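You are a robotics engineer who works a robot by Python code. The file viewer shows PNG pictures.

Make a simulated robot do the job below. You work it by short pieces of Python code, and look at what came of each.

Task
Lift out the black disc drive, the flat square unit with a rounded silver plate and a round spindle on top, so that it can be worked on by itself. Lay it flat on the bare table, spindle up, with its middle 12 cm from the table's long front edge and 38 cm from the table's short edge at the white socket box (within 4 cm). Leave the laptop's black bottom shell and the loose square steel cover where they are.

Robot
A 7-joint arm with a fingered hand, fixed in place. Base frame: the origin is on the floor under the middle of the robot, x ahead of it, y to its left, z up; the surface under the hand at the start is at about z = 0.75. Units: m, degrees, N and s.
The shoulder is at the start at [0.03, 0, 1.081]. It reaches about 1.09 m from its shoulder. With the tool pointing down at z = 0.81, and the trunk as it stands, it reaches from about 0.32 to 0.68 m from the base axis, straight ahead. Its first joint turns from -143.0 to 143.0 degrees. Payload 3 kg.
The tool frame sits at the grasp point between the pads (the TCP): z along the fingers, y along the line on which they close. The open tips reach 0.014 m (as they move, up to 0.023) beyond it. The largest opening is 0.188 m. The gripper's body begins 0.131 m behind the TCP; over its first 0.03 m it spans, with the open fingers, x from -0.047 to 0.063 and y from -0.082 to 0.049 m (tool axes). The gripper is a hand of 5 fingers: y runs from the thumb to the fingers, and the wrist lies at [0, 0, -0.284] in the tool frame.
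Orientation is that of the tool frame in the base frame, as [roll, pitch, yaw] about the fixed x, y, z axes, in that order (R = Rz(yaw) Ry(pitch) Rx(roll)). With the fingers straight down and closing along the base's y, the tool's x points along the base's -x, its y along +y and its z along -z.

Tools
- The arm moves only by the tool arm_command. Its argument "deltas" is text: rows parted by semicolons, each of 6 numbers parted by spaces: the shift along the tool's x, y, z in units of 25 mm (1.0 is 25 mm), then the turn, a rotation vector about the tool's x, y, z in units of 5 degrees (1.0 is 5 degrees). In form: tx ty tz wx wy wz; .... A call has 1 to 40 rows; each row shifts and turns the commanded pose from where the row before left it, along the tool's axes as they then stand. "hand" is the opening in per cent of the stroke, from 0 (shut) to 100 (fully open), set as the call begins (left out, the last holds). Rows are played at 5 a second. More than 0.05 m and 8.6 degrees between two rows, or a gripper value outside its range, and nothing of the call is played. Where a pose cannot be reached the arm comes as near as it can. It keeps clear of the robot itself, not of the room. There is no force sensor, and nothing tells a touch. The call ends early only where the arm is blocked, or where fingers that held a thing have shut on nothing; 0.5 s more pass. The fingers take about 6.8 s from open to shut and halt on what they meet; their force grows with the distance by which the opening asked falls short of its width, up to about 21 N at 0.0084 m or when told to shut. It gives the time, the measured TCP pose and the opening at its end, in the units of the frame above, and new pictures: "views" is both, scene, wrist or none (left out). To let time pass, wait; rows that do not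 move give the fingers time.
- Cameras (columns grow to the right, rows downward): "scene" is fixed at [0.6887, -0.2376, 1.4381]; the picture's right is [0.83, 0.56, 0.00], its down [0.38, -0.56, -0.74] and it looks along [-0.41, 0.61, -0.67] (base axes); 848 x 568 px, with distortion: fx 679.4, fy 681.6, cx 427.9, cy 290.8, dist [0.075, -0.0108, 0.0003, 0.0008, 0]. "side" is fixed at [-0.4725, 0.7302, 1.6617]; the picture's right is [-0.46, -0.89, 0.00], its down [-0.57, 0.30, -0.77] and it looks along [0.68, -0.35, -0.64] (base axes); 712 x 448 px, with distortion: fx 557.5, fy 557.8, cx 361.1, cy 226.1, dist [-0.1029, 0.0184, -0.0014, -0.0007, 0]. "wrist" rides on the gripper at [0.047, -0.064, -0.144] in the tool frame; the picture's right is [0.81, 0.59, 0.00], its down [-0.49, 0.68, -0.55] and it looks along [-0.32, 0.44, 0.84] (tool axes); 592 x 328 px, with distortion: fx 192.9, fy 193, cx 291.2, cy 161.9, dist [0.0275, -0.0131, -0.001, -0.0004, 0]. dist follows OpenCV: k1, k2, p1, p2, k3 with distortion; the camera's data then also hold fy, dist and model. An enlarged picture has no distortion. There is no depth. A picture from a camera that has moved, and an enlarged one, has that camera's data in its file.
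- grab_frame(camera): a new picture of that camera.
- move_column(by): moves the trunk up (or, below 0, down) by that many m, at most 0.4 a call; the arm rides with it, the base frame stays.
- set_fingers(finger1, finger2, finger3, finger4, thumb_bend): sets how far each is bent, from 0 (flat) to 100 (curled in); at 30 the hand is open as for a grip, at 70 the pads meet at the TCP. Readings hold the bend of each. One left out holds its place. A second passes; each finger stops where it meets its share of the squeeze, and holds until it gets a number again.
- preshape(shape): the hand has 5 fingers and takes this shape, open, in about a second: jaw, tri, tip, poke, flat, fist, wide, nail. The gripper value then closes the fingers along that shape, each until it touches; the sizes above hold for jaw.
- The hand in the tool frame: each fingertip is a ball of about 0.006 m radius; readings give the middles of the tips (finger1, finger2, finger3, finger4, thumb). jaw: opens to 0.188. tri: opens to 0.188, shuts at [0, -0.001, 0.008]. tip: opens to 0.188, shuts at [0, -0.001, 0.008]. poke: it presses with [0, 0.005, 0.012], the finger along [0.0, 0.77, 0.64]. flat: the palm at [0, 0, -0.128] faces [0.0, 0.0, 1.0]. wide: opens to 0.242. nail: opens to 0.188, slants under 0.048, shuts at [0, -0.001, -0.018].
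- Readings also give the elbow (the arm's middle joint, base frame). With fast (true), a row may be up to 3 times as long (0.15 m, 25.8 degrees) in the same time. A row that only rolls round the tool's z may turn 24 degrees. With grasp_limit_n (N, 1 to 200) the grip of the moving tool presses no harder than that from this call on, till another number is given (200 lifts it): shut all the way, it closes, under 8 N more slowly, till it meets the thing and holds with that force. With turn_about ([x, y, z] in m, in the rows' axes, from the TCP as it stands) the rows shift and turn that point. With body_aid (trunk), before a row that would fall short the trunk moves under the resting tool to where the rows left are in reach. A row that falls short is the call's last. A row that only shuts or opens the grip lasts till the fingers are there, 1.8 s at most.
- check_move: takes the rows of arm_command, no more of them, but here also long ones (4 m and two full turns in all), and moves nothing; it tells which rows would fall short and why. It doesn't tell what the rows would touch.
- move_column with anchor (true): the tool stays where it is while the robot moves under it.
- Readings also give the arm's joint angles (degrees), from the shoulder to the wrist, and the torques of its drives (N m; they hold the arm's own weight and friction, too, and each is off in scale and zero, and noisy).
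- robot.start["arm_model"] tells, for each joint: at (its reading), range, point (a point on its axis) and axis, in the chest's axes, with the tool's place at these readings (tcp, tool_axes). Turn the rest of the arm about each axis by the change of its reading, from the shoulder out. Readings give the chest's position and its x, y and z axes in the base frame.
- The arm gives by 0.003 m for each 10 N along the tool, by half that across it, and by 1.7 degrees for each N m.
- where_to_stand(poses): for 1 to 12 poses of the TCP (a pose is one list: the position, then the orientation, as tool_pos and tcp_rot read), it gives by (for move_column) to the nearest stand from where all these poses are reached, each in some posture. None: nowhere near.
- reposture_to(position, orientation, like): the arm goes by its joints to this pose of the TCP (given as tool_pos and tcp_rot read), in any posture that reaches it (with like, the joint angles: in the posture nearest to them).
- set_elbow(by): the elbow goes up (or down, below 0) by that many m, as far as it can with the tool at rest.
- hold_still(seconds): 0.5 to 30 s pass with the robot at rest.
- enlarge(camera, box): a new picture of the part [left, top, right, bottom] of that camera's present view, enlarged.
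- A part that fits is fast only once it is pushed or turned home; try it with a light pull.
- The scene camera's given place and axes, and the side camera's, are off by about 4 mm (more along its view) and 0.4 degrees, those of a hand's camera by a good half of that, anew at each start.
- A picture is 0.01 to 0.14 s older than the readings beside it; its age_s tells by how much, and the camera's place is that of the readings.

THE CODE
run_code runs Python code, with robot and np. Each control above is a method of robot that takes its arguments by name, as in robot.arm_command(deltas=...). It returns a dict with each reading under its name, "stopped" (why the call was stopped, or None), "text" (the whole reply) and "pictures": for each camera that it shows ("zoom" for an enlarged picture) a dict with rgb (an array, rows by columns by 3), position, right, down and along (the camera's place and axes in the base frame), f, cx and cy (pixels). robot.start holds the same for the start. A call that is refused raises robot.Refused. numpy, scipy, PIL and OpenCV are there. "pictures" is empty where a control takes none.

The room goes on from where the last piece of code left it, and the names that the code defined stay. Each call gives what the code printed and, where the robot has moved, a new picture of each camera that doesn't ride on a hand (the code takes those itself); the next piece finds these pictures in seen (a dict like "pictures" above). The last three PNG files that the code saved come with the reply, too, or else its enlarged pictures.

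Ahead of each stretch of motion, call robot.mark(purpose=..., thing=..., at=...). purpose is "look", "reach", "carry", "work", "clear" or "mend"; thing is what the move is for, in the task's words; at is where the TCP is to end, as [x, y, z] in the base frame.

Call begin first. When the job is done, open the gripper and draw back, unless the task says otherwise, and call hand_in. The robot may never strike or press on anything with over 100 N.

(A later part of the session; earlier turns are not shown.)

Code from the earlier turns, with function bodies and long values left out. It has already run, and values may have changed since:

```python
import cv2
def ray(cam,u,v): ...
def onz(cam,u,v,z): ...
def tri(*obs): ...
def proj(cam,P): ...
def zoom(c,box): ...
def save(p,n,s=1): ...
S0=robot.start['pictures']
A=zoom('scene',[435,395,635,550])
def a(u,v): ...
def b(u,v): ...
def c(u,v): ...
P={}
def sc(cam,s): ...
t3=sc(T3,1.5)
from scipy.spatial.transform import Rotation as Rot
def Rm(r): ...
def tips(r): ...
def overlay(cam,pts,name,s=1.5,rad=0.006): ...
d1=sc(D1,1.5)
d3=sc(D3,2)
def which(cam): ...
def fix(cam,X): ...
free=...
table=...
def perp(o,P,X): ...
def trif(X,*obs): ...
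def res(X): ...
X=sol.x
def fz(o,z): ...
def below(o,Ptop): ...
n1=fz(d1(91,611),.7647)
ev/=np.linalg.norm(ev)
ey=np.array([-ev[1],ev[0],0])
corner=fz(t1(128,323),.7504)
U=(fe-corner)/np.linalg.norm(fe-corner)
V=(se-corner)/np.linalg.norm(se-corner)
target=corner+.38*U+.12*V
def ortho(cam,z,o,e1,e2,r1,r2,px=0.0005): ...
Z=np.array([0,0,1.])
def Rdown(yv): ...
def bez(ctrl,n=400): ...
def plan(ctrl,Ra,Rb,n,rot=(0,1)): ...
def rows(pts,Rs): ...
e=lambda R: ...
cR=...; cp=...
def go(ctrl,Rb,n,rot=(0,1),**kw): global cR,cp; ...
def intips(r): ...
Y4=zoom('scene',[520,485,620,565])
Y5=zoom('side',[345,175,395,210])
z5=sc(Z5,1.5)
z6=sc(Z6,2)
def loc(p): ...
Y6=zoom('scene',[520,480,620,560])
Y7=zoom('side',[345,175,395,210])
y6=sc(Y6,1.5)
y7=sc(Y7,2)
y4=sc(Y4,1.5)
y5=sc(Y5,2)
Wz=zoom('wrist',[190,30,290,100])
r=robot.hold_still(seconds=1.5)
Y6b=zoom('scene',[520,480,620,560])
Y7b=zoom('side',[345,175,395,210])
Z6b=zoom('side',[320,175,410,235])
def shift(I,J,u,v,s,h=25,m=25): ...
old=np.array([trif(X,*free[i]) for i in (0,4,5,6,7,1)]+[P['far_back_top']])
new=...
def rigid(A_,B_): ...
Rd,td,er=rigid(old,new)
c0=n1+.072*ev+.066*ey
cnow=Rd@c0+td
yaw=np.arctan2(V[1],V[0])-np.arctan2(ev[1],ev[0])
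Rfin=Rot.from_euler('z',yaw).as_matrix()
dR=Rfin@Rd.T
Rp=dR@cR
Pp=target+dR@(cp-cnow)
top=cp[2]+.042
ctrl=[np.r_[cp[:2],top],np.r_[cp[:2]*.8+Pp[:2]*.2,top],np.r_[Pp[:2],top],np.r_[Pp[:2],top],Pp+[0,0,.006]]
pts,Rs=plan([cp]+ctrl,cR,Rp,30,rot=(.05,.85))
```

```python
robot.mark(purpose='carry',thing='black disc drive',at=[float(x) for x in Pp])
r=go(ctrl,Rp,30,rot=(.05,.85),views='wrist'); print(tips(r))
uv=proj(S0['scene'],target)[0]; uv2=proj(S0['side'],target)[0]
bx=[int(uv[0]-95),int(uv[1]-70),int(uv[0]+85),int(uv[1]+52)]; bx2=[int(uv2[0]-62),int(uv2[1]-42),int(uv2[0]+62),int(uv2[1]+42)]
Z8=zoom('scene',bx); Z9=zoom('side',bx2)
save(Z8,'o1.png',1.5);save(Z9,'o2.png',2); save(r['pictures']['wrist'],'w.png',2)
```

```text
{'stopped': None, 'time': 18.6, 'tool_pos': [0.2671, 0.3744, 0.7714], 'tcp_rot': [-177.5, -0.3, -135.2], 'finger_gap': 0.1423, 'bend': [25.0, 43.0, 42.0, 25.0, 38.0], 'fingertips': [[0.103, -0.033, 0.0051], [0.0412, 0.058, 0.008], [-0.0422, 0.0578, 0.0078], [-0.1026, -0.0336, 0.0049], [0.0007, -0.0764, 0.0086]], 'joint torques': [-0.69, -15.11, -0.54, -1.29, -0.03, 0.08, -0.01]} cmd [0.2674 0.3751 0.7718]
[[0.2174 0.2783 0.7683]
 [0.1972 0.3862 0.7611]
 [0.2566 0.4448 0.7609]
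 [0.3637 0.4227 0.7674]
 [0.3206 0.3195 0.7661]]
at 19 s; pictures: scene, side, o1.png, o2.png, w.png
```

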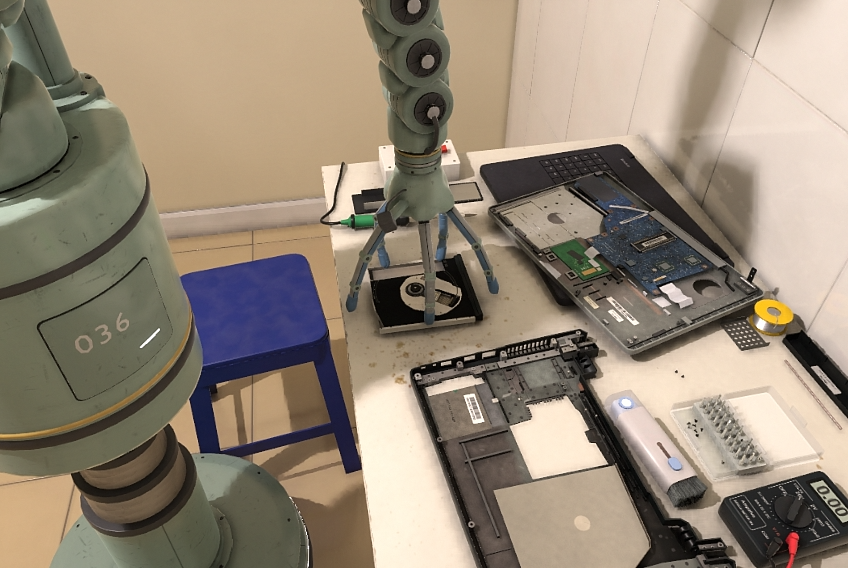

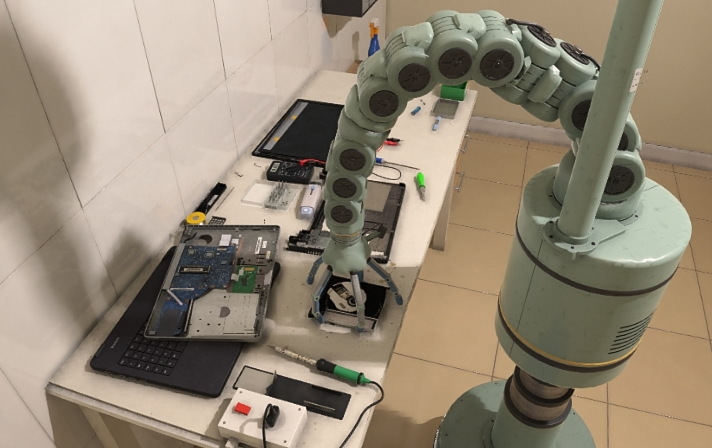

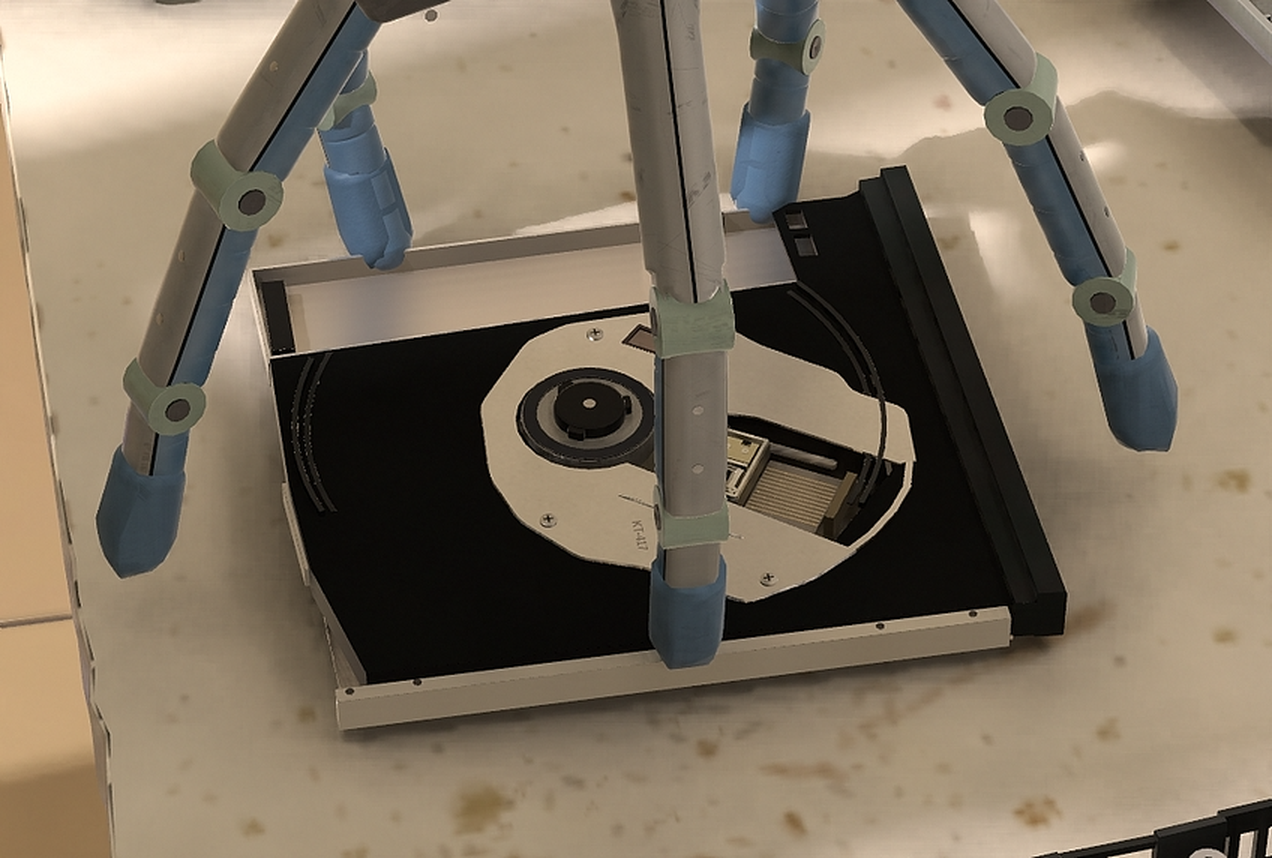

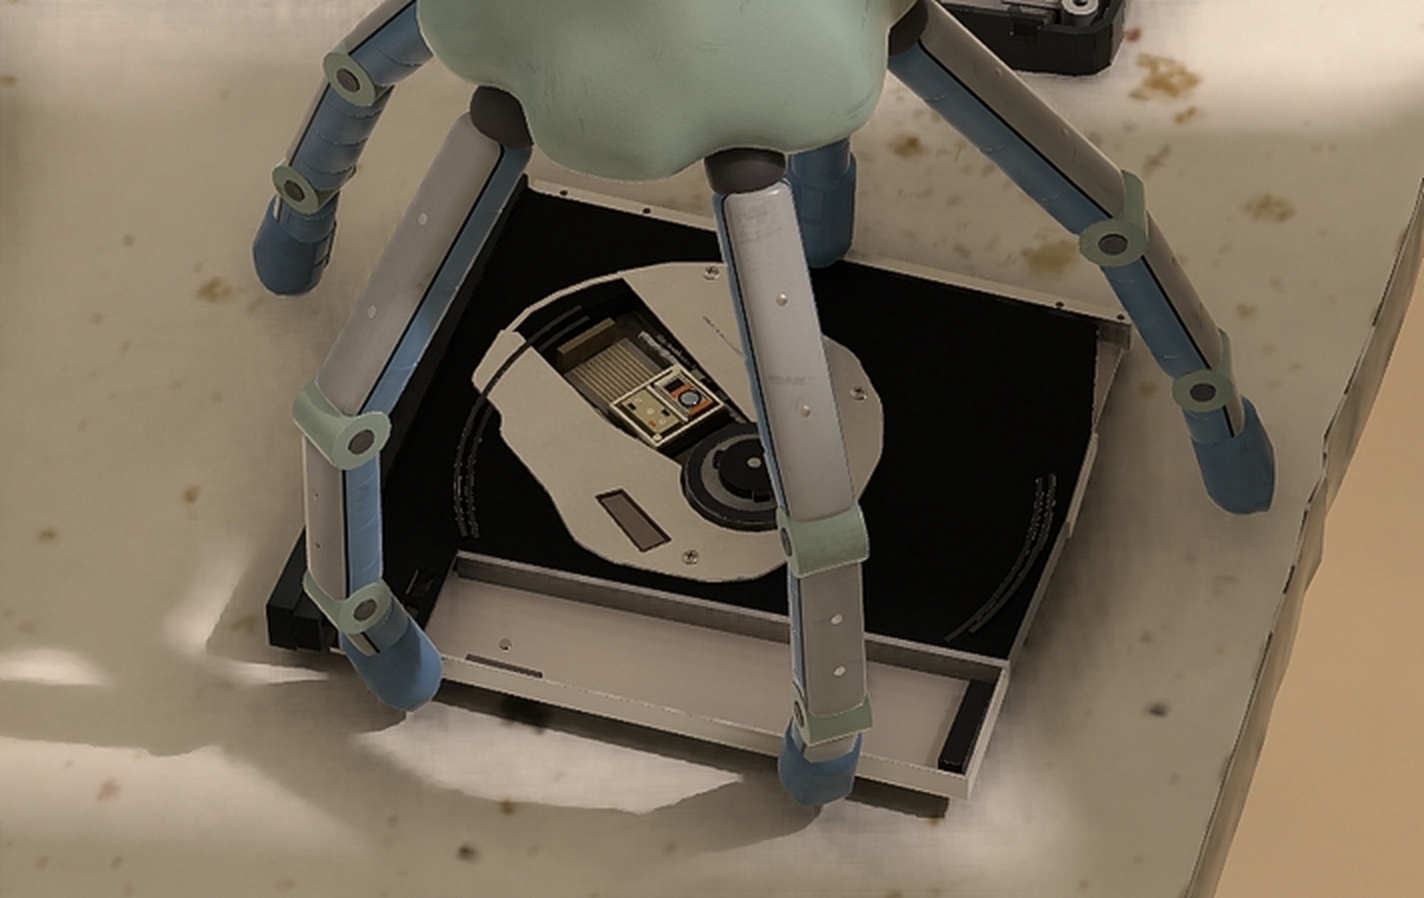

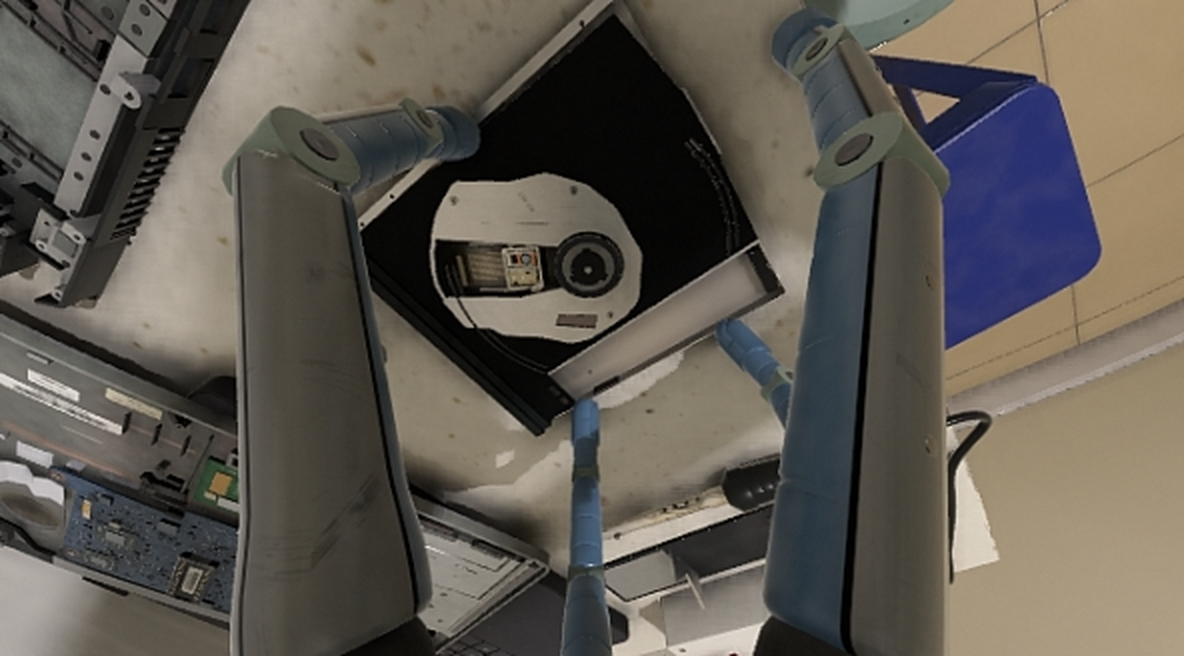

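```python
z8=sc(Z8,1.5);z9=sc(Z9,2)
new=np.array([trif(X,*o) for o in [(z8(590,403),z9(754,462)),(z8(349,691),z9(1120,317)),(z8(417,682),z9(1059,304)),(z8(880,625),z9(647,210)),(z8(972,614),z9(563,192)),(z8(595,333),z9(690,556)),(z8(252,270),z9(972,778))]])
Rd,td,er=rigid(old,new); print(new[:,2]-old[:,2],er)
cn=Rd@c0+td; print((cn-corner)@U,(cn-corner)@V,cn[2]-.7504)
for s1 in (-1,1):
    for s2 in (-1,1): print(s1,s2,(Rd@(c0+s1*.072*ev+s2*.066*ey)+td)[2]-.7504)
print('table near',[round(trif(X,*o)[2],4) for o in table])
```

```text
[-0.0018 -0.0023 -0.0024 -0.0025 -0.0028 -0.0015 -0.0015] 0.0004064228228297939
0.3788202841624354 0.11783247146851104 0.00454018321341032
-1 -1 0.00413879550904217
-1 1 0.005211952799070052
1 -1 0.0038684136277504777
1 1 0.0049415709177783596
table near [np.float64(0.7505), np.float64(0.7502), np.float64(0.7504), np.float64(0.7504), np.float64(0.7507), np.float64(0.7503), np.float64(0.7504), np.float64(0.7506), np.float64(0.7504), np.float64(0.7502), np.float64(0.7502), np.float64(0.7504), np.float64(0.7506)]
at 19 s; pictures: none, as the robot has not moved
```

```python
r=go([cp-[0,0,.0042]],cR,4)
robot.mark(purpose='clear',thing='black disc drive',at=[float(cp[0]),float(cp[1]),float(cp[2]+.14)])
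r=robot.arm_command(deltas='0 0 0 0 0 0',hand=92,views='wrist'); print(r['text']); print(tips(r))
Z10=zoom('scene',bx); Z11=zoom('side',bx2)
save(Z10,'o1.png',1.5);save(Z11,'o2.png',2); save(r['pictures']['wrist'],'w.png',2)
```

```text
{'stopped': None, 'time': 19.9, 'tool_pos': [0.2664, 0.3732, 0.7675], 'tcp_rot': [-177.3, -0.2, -135.1], 'finger_gap': 0.1423, 'bend': [25.0, 43.0, 42.0, 25.0, 38.0], 'fingertips': [[0.103, -0.033, 0.0051], [0.0412, 0.058, 0.008], [-0.0422, 0.0578, 0.0078], [-0.1026, -0.0336, 0.0049], [0.0007, -0.0764, 0.0086]], 'joint torques': [-0.48, -14.28, -0.63, -0.73, 0.04, 0.14, 0.08]} cmd [0.2674 0.3751 0.7676]
time: 21.7
tool_pos: [0.2664, 0.3732, 0.7678]
tcp_rot: [-177.3, -0.2, -135.1]
finger_gap: 0.1729
shape: tri
bend: [0.0, 33.0, 33.0, 0.0, 33.0]
fingertips: [[0.1375, -0.0458, -0.018], [0.0535, 0.0753, 0.0074], [-0.054, 0.0754, 0.0081], [-0.1358, -0.0442, -0.0153], [0.0007, -0.0931, 0.0072]]
joint angles: [-54.0, 21.4, -6.6, 23.8, 9.1, 7.1, -77.5]
joint torques: [-0.71, -13.63, -0.61, -0.64, -0.01, 0.13, 0.01]
elbow: [0.2193, 0.3375, 1.2815]
joints allow a turn about the tool's z of: [260.0, -120.0]
trunk travel left (down, up): [-0.189, 0.301]
chest position: [-0.0003, 0.0007, 1.1656]
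chest axes: [[1.0, 0.0, 0.0], [0.0, 1.0, 0.0], [0.0, 0.0, 1.0]]
[[0.2007 0.2444 0.7884]
 [0.1756 0.3884 0.757 ]
 [0.2517 0.4644 0.756 ]
 [0.3933 0.4383 0.7847]
 [0.3318 0.3066 0.765 ]]
at 22 s; pictures: scene, side, o1.png, o2.png, w.png
```

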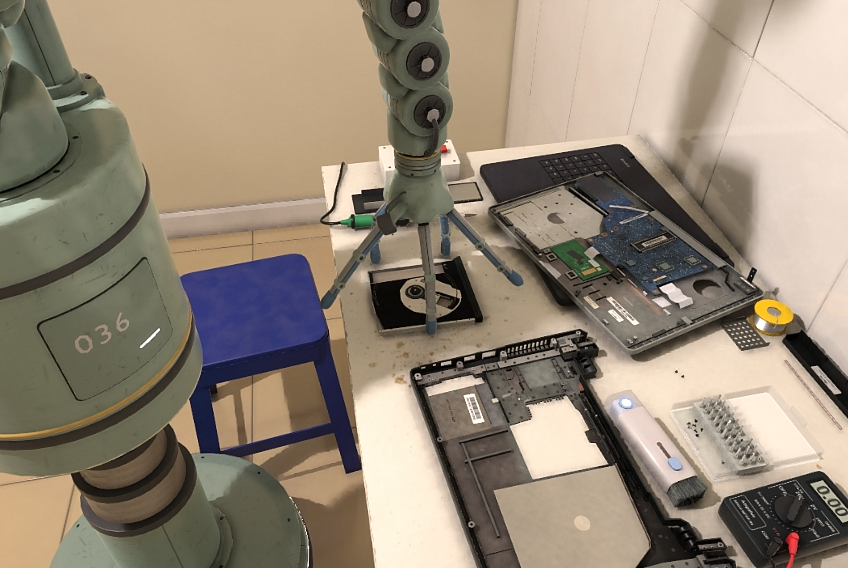

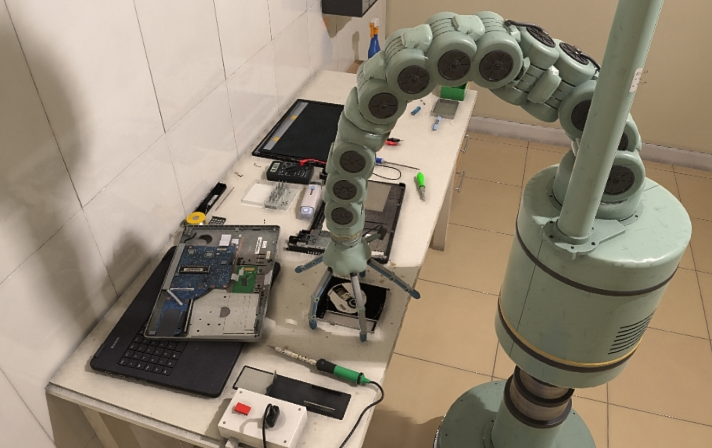

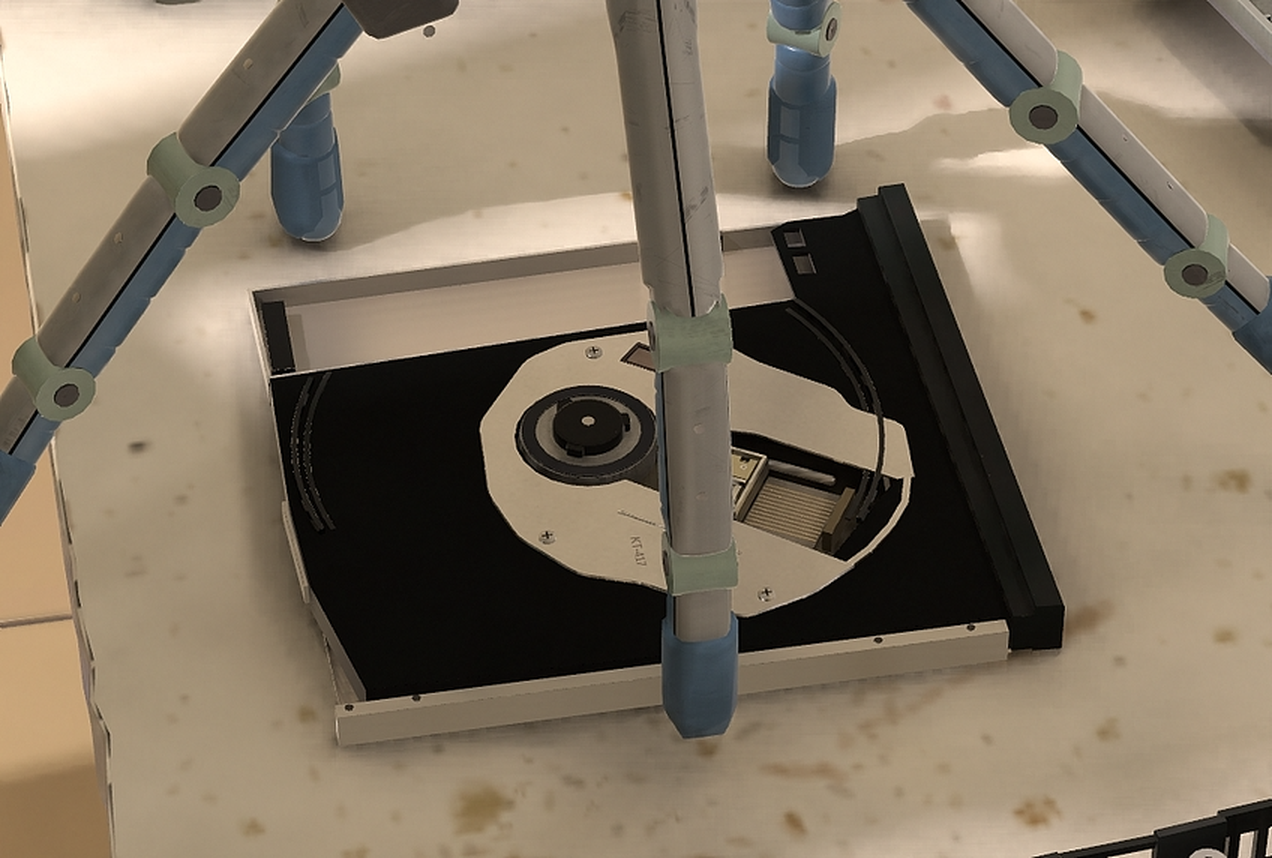

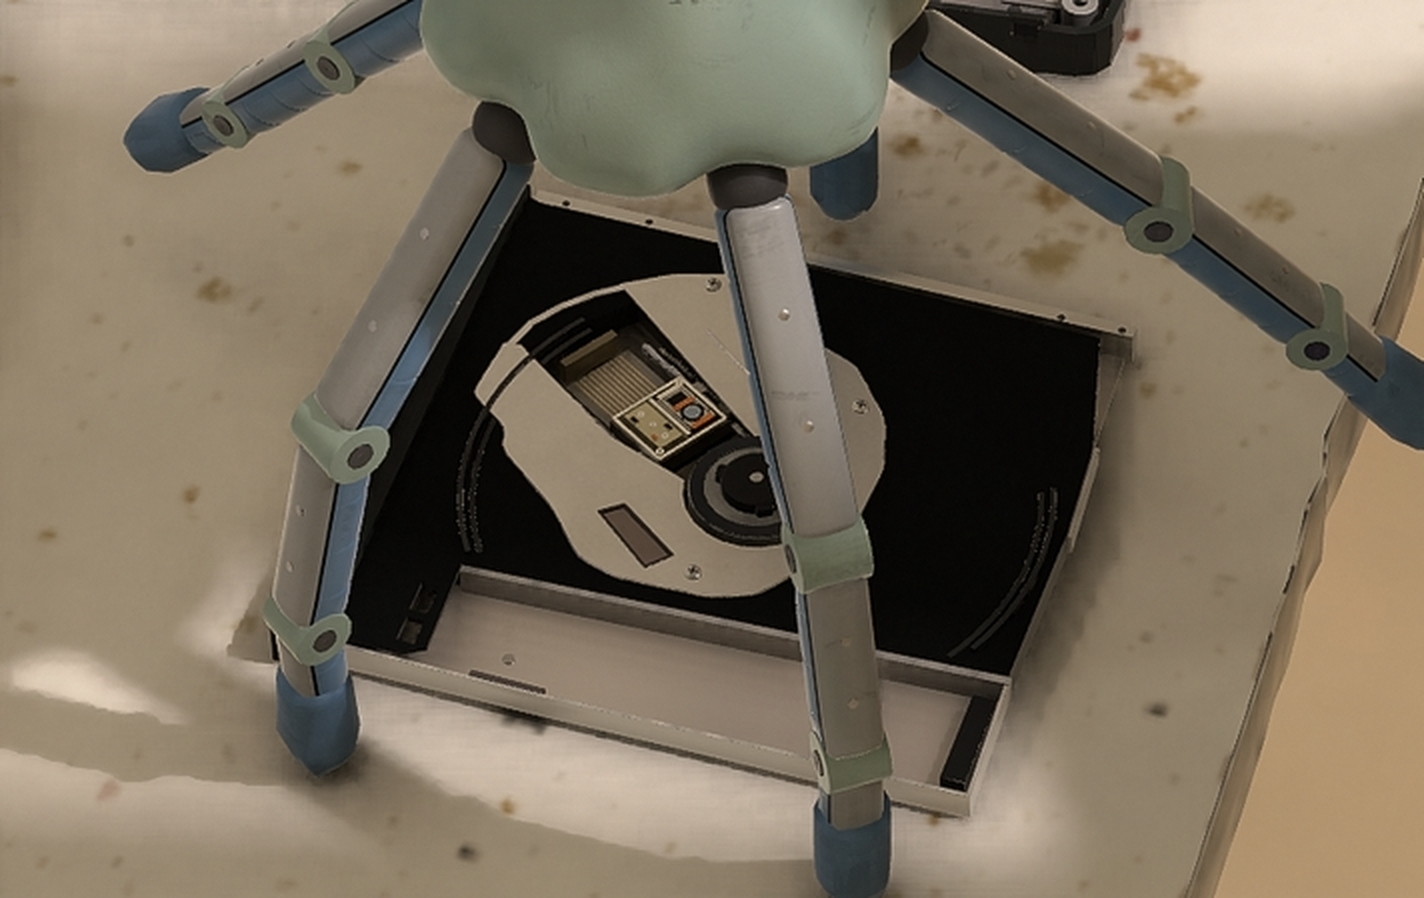

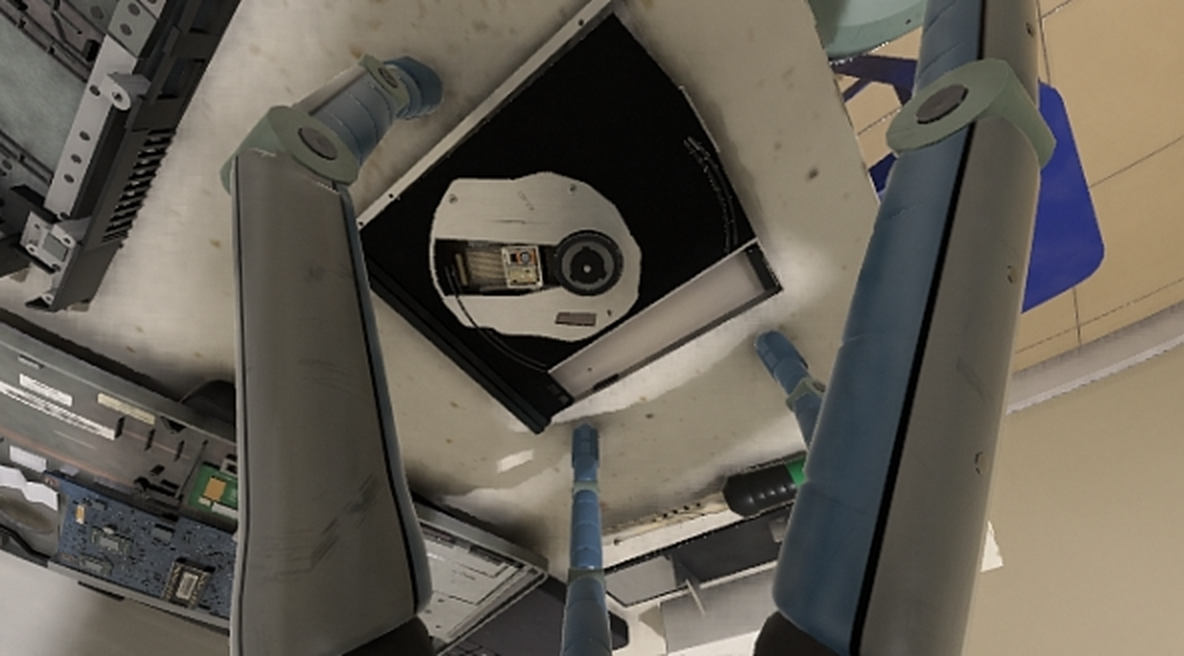

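```python
pts,Rs=plan([cp,cp+[0,0,.14]],cR,cR,9)
ck=robot.check_move(deltas=rows(pts,Rs))['text']; print(ck)
if ck.startswith('every row'):
    r=go([cp+[0,0,.14]],cR,9,hand=100)
    Z12=zoom('scene',bx); Z13=zoom('side',bx2); Z14=zoom('side',[325,170,415,230])
    save(Z12,'o1.png',1.5);save(Z13,'o2.png',2);save(Z14,'o3.png',2)
```

```text
every row is in reach
fingertips at the last pose, as now bent (base frame): [[0.2, 0.245, 0.928], [0.176, 0.389, 0.897], [0.252, 0.465, 0.895], [0.394, 0.44, 0.925], [0.333, 0.308, 0.905]]
{'stopped': None, 'time': 24.2, 'tool_pos': [0.2675, 0.3762, 0.9073], 'tcp_rot': [-177.3, -0.2, -135.1], 'finger_gap': 0.186, 'bend': [0.0, 30.0, 30.0, 0.0, 31.0], 'fingertips': [[0.1375, -0.0458, -0.018], [0.0588, 0.0808, 0.0073], [-0.0593, 0.0813, 0.0081], [-0.1367, -0.0435, -0.017], [-0.0005, -0.1006, 0.0074]], 'joint torques': [-0.48, -13.16, -0.24, -0.77, -0.12, 0.2, -0.03]} cmd [0.2674 0.3751 0.9076]
at 24 s; pictures: scene, side, o1.png, o2.png, o3.png
```

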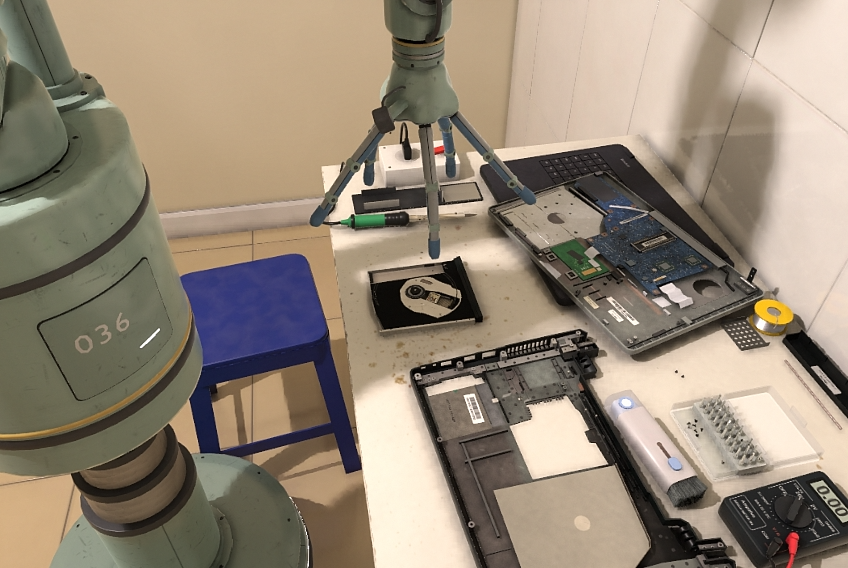

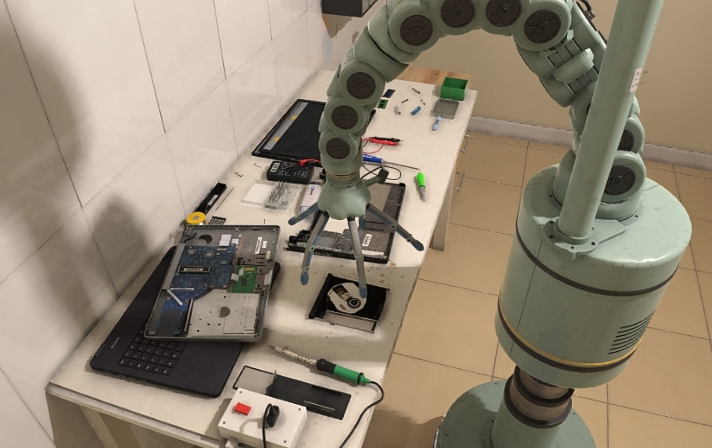

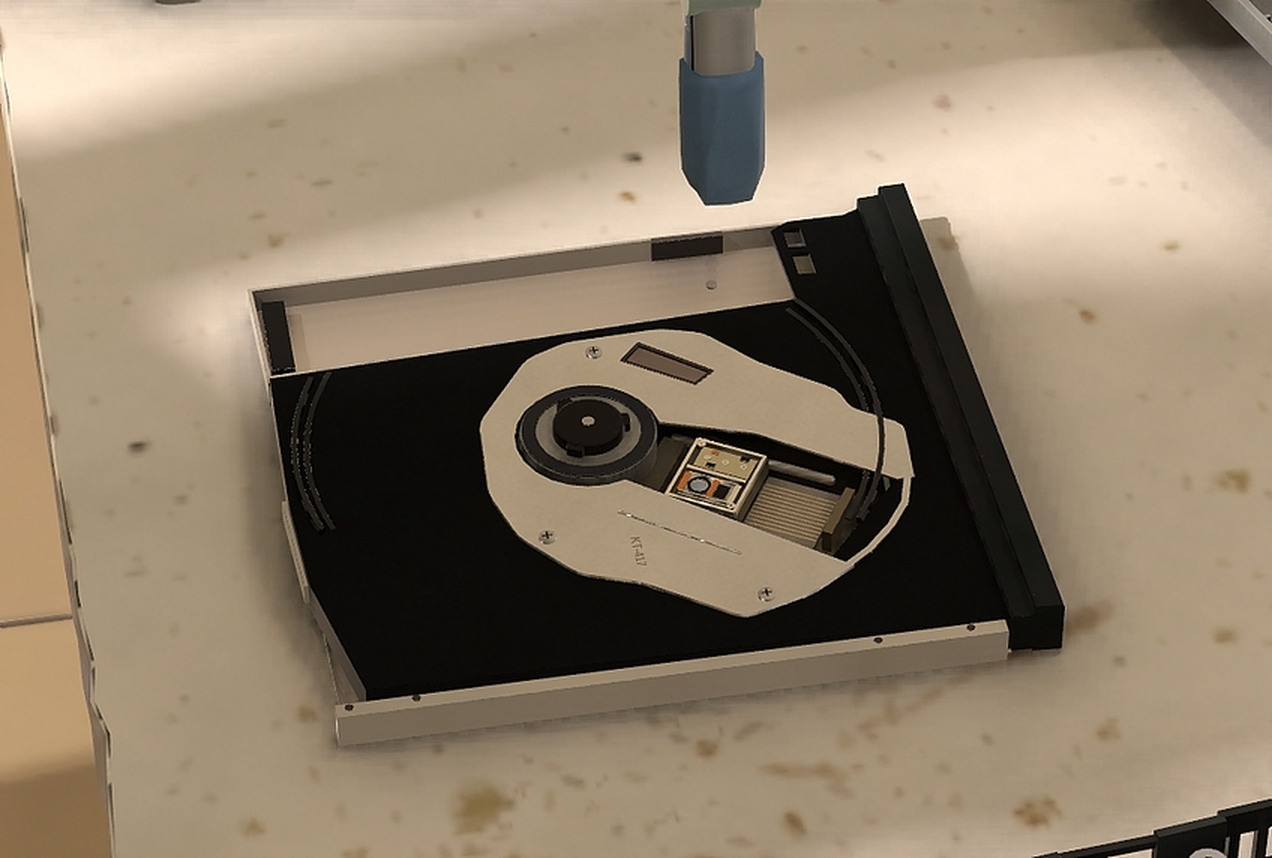

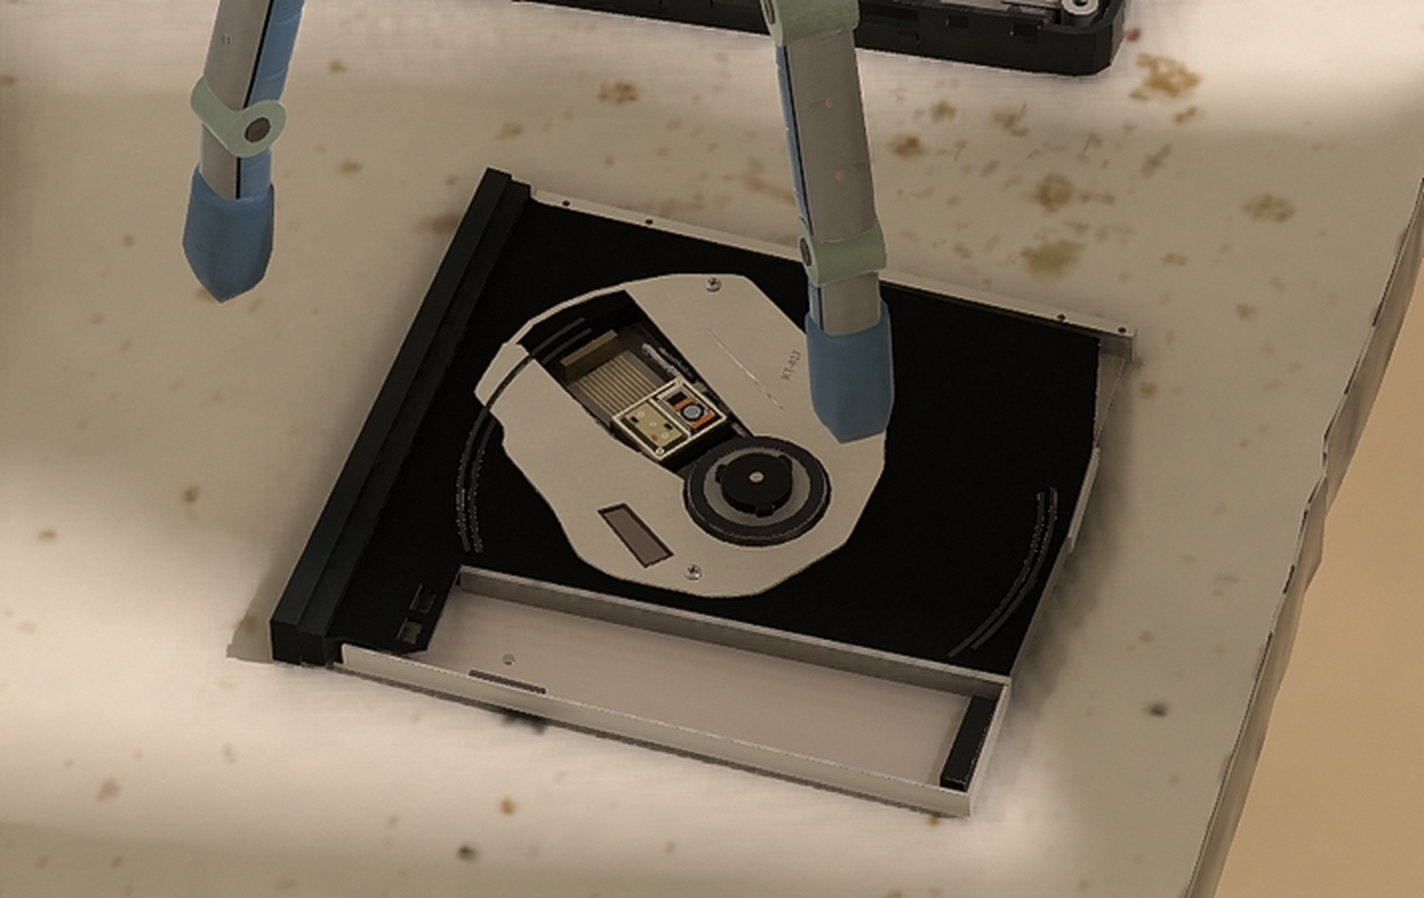

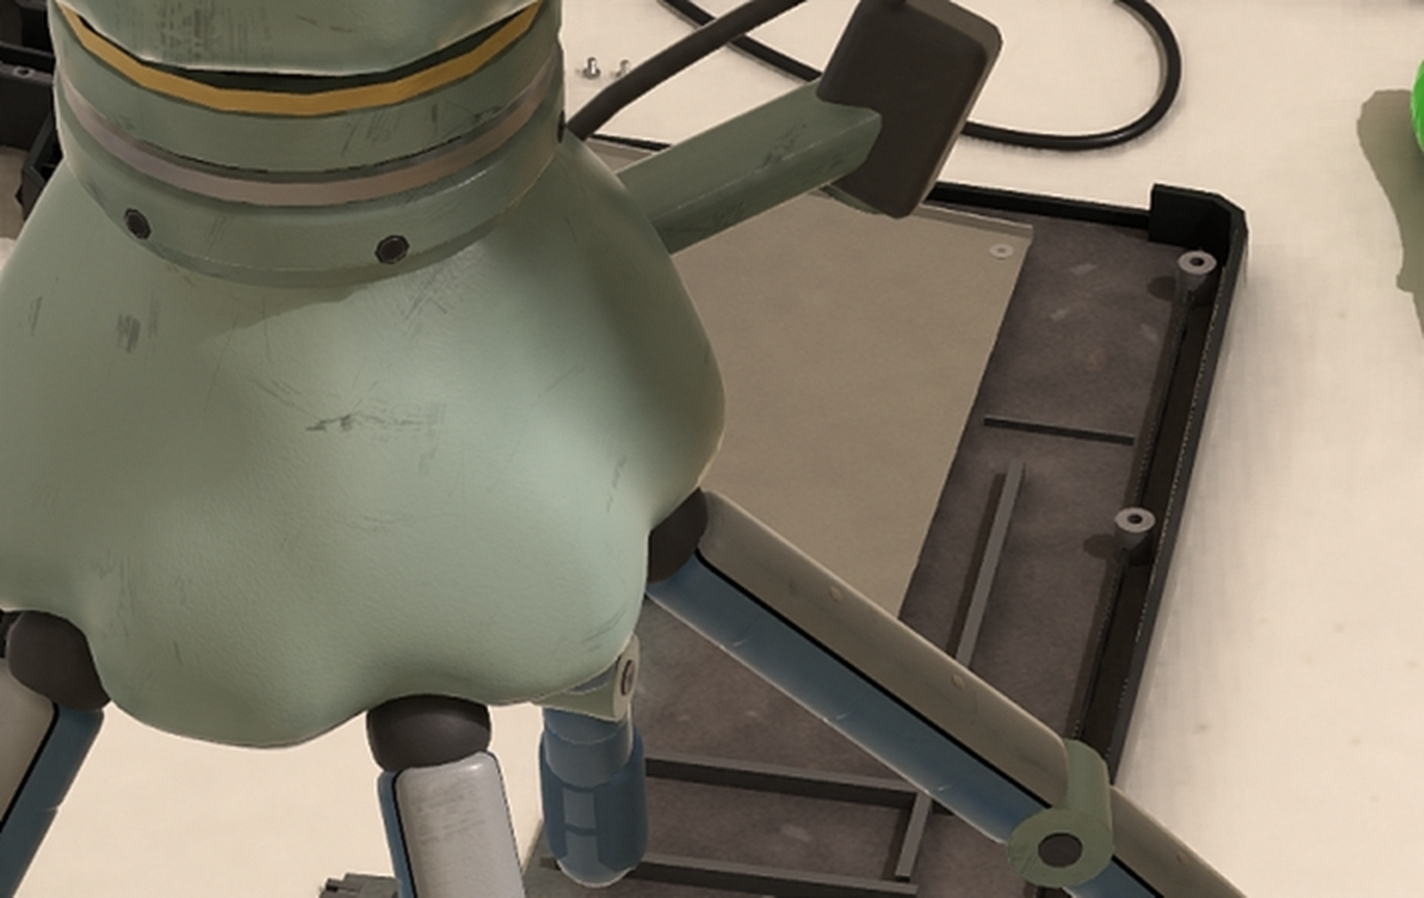

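```python
p_=sc(Z12,1.5);q_=sc(Z13,2)
new=np.array([trif(X,*o) for o in [(p_(588,421),q_(756,477)),(p_(348,707),q_(1122,330)),(p_(416,698),q_(1061,317)),(p_(878,640),q_(649,221)),(p_(971,627),q_(566,203)),(p_(594,352),q_(694,572)),(p_(252,291),q_(973,794))]])
Rd,td,er=rigid(old,new); cn=Rd@c0+td
print('from short edge',(cn-corner)@U,'from front edge',(cn-corner)@V,'gap',cn[2]-.7504,'tilt',np.degrees(np.arccos(Rd[2,2])),er)
A2=zoom('scene',[435,395,635,550])
print('px at 3.1 px/mm: cover',shift(A,A2,893,735,1.5,h=18),shift(A,A2,1130,500,1.5,h=18),'shell',shift(A,A2,283,717,1.5,h=15),shift(A,A2,300,100,1.5),'brush',shift(A,A2,1145,80,1.5,h=20))
save(np.hstack([A['rgb'],A2['rgb']]),'cmp.png')
```

```text
from short edge 0.3792846211658932 from front edge 0.11749742866530581 gap 1.0391075867199895e-05 tilt 0.21808253667407274 0.0006053875291300859
px at 3.1 px/mm: cover (array([1.4 , 2.95]), 0.98) (array([ -5.01, -13.96]), 0.99) shell (array([ 0.01, -0.  ]), 0.99) (array([0., 0.]), 1.0) brush (array([-0.01, -0.01]), 1.0)
at 24 s; pictures: cmp.png
```

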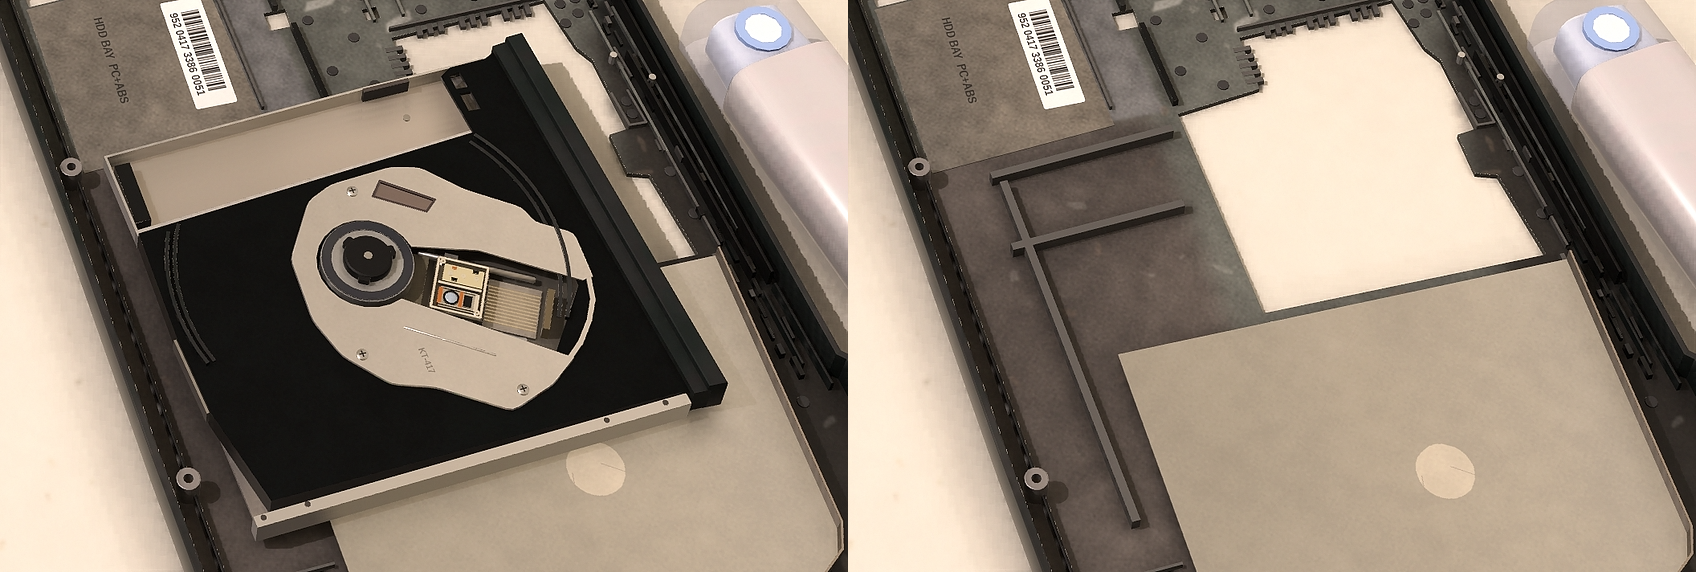

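Request:
hand_in()

```text
Handed in.
```

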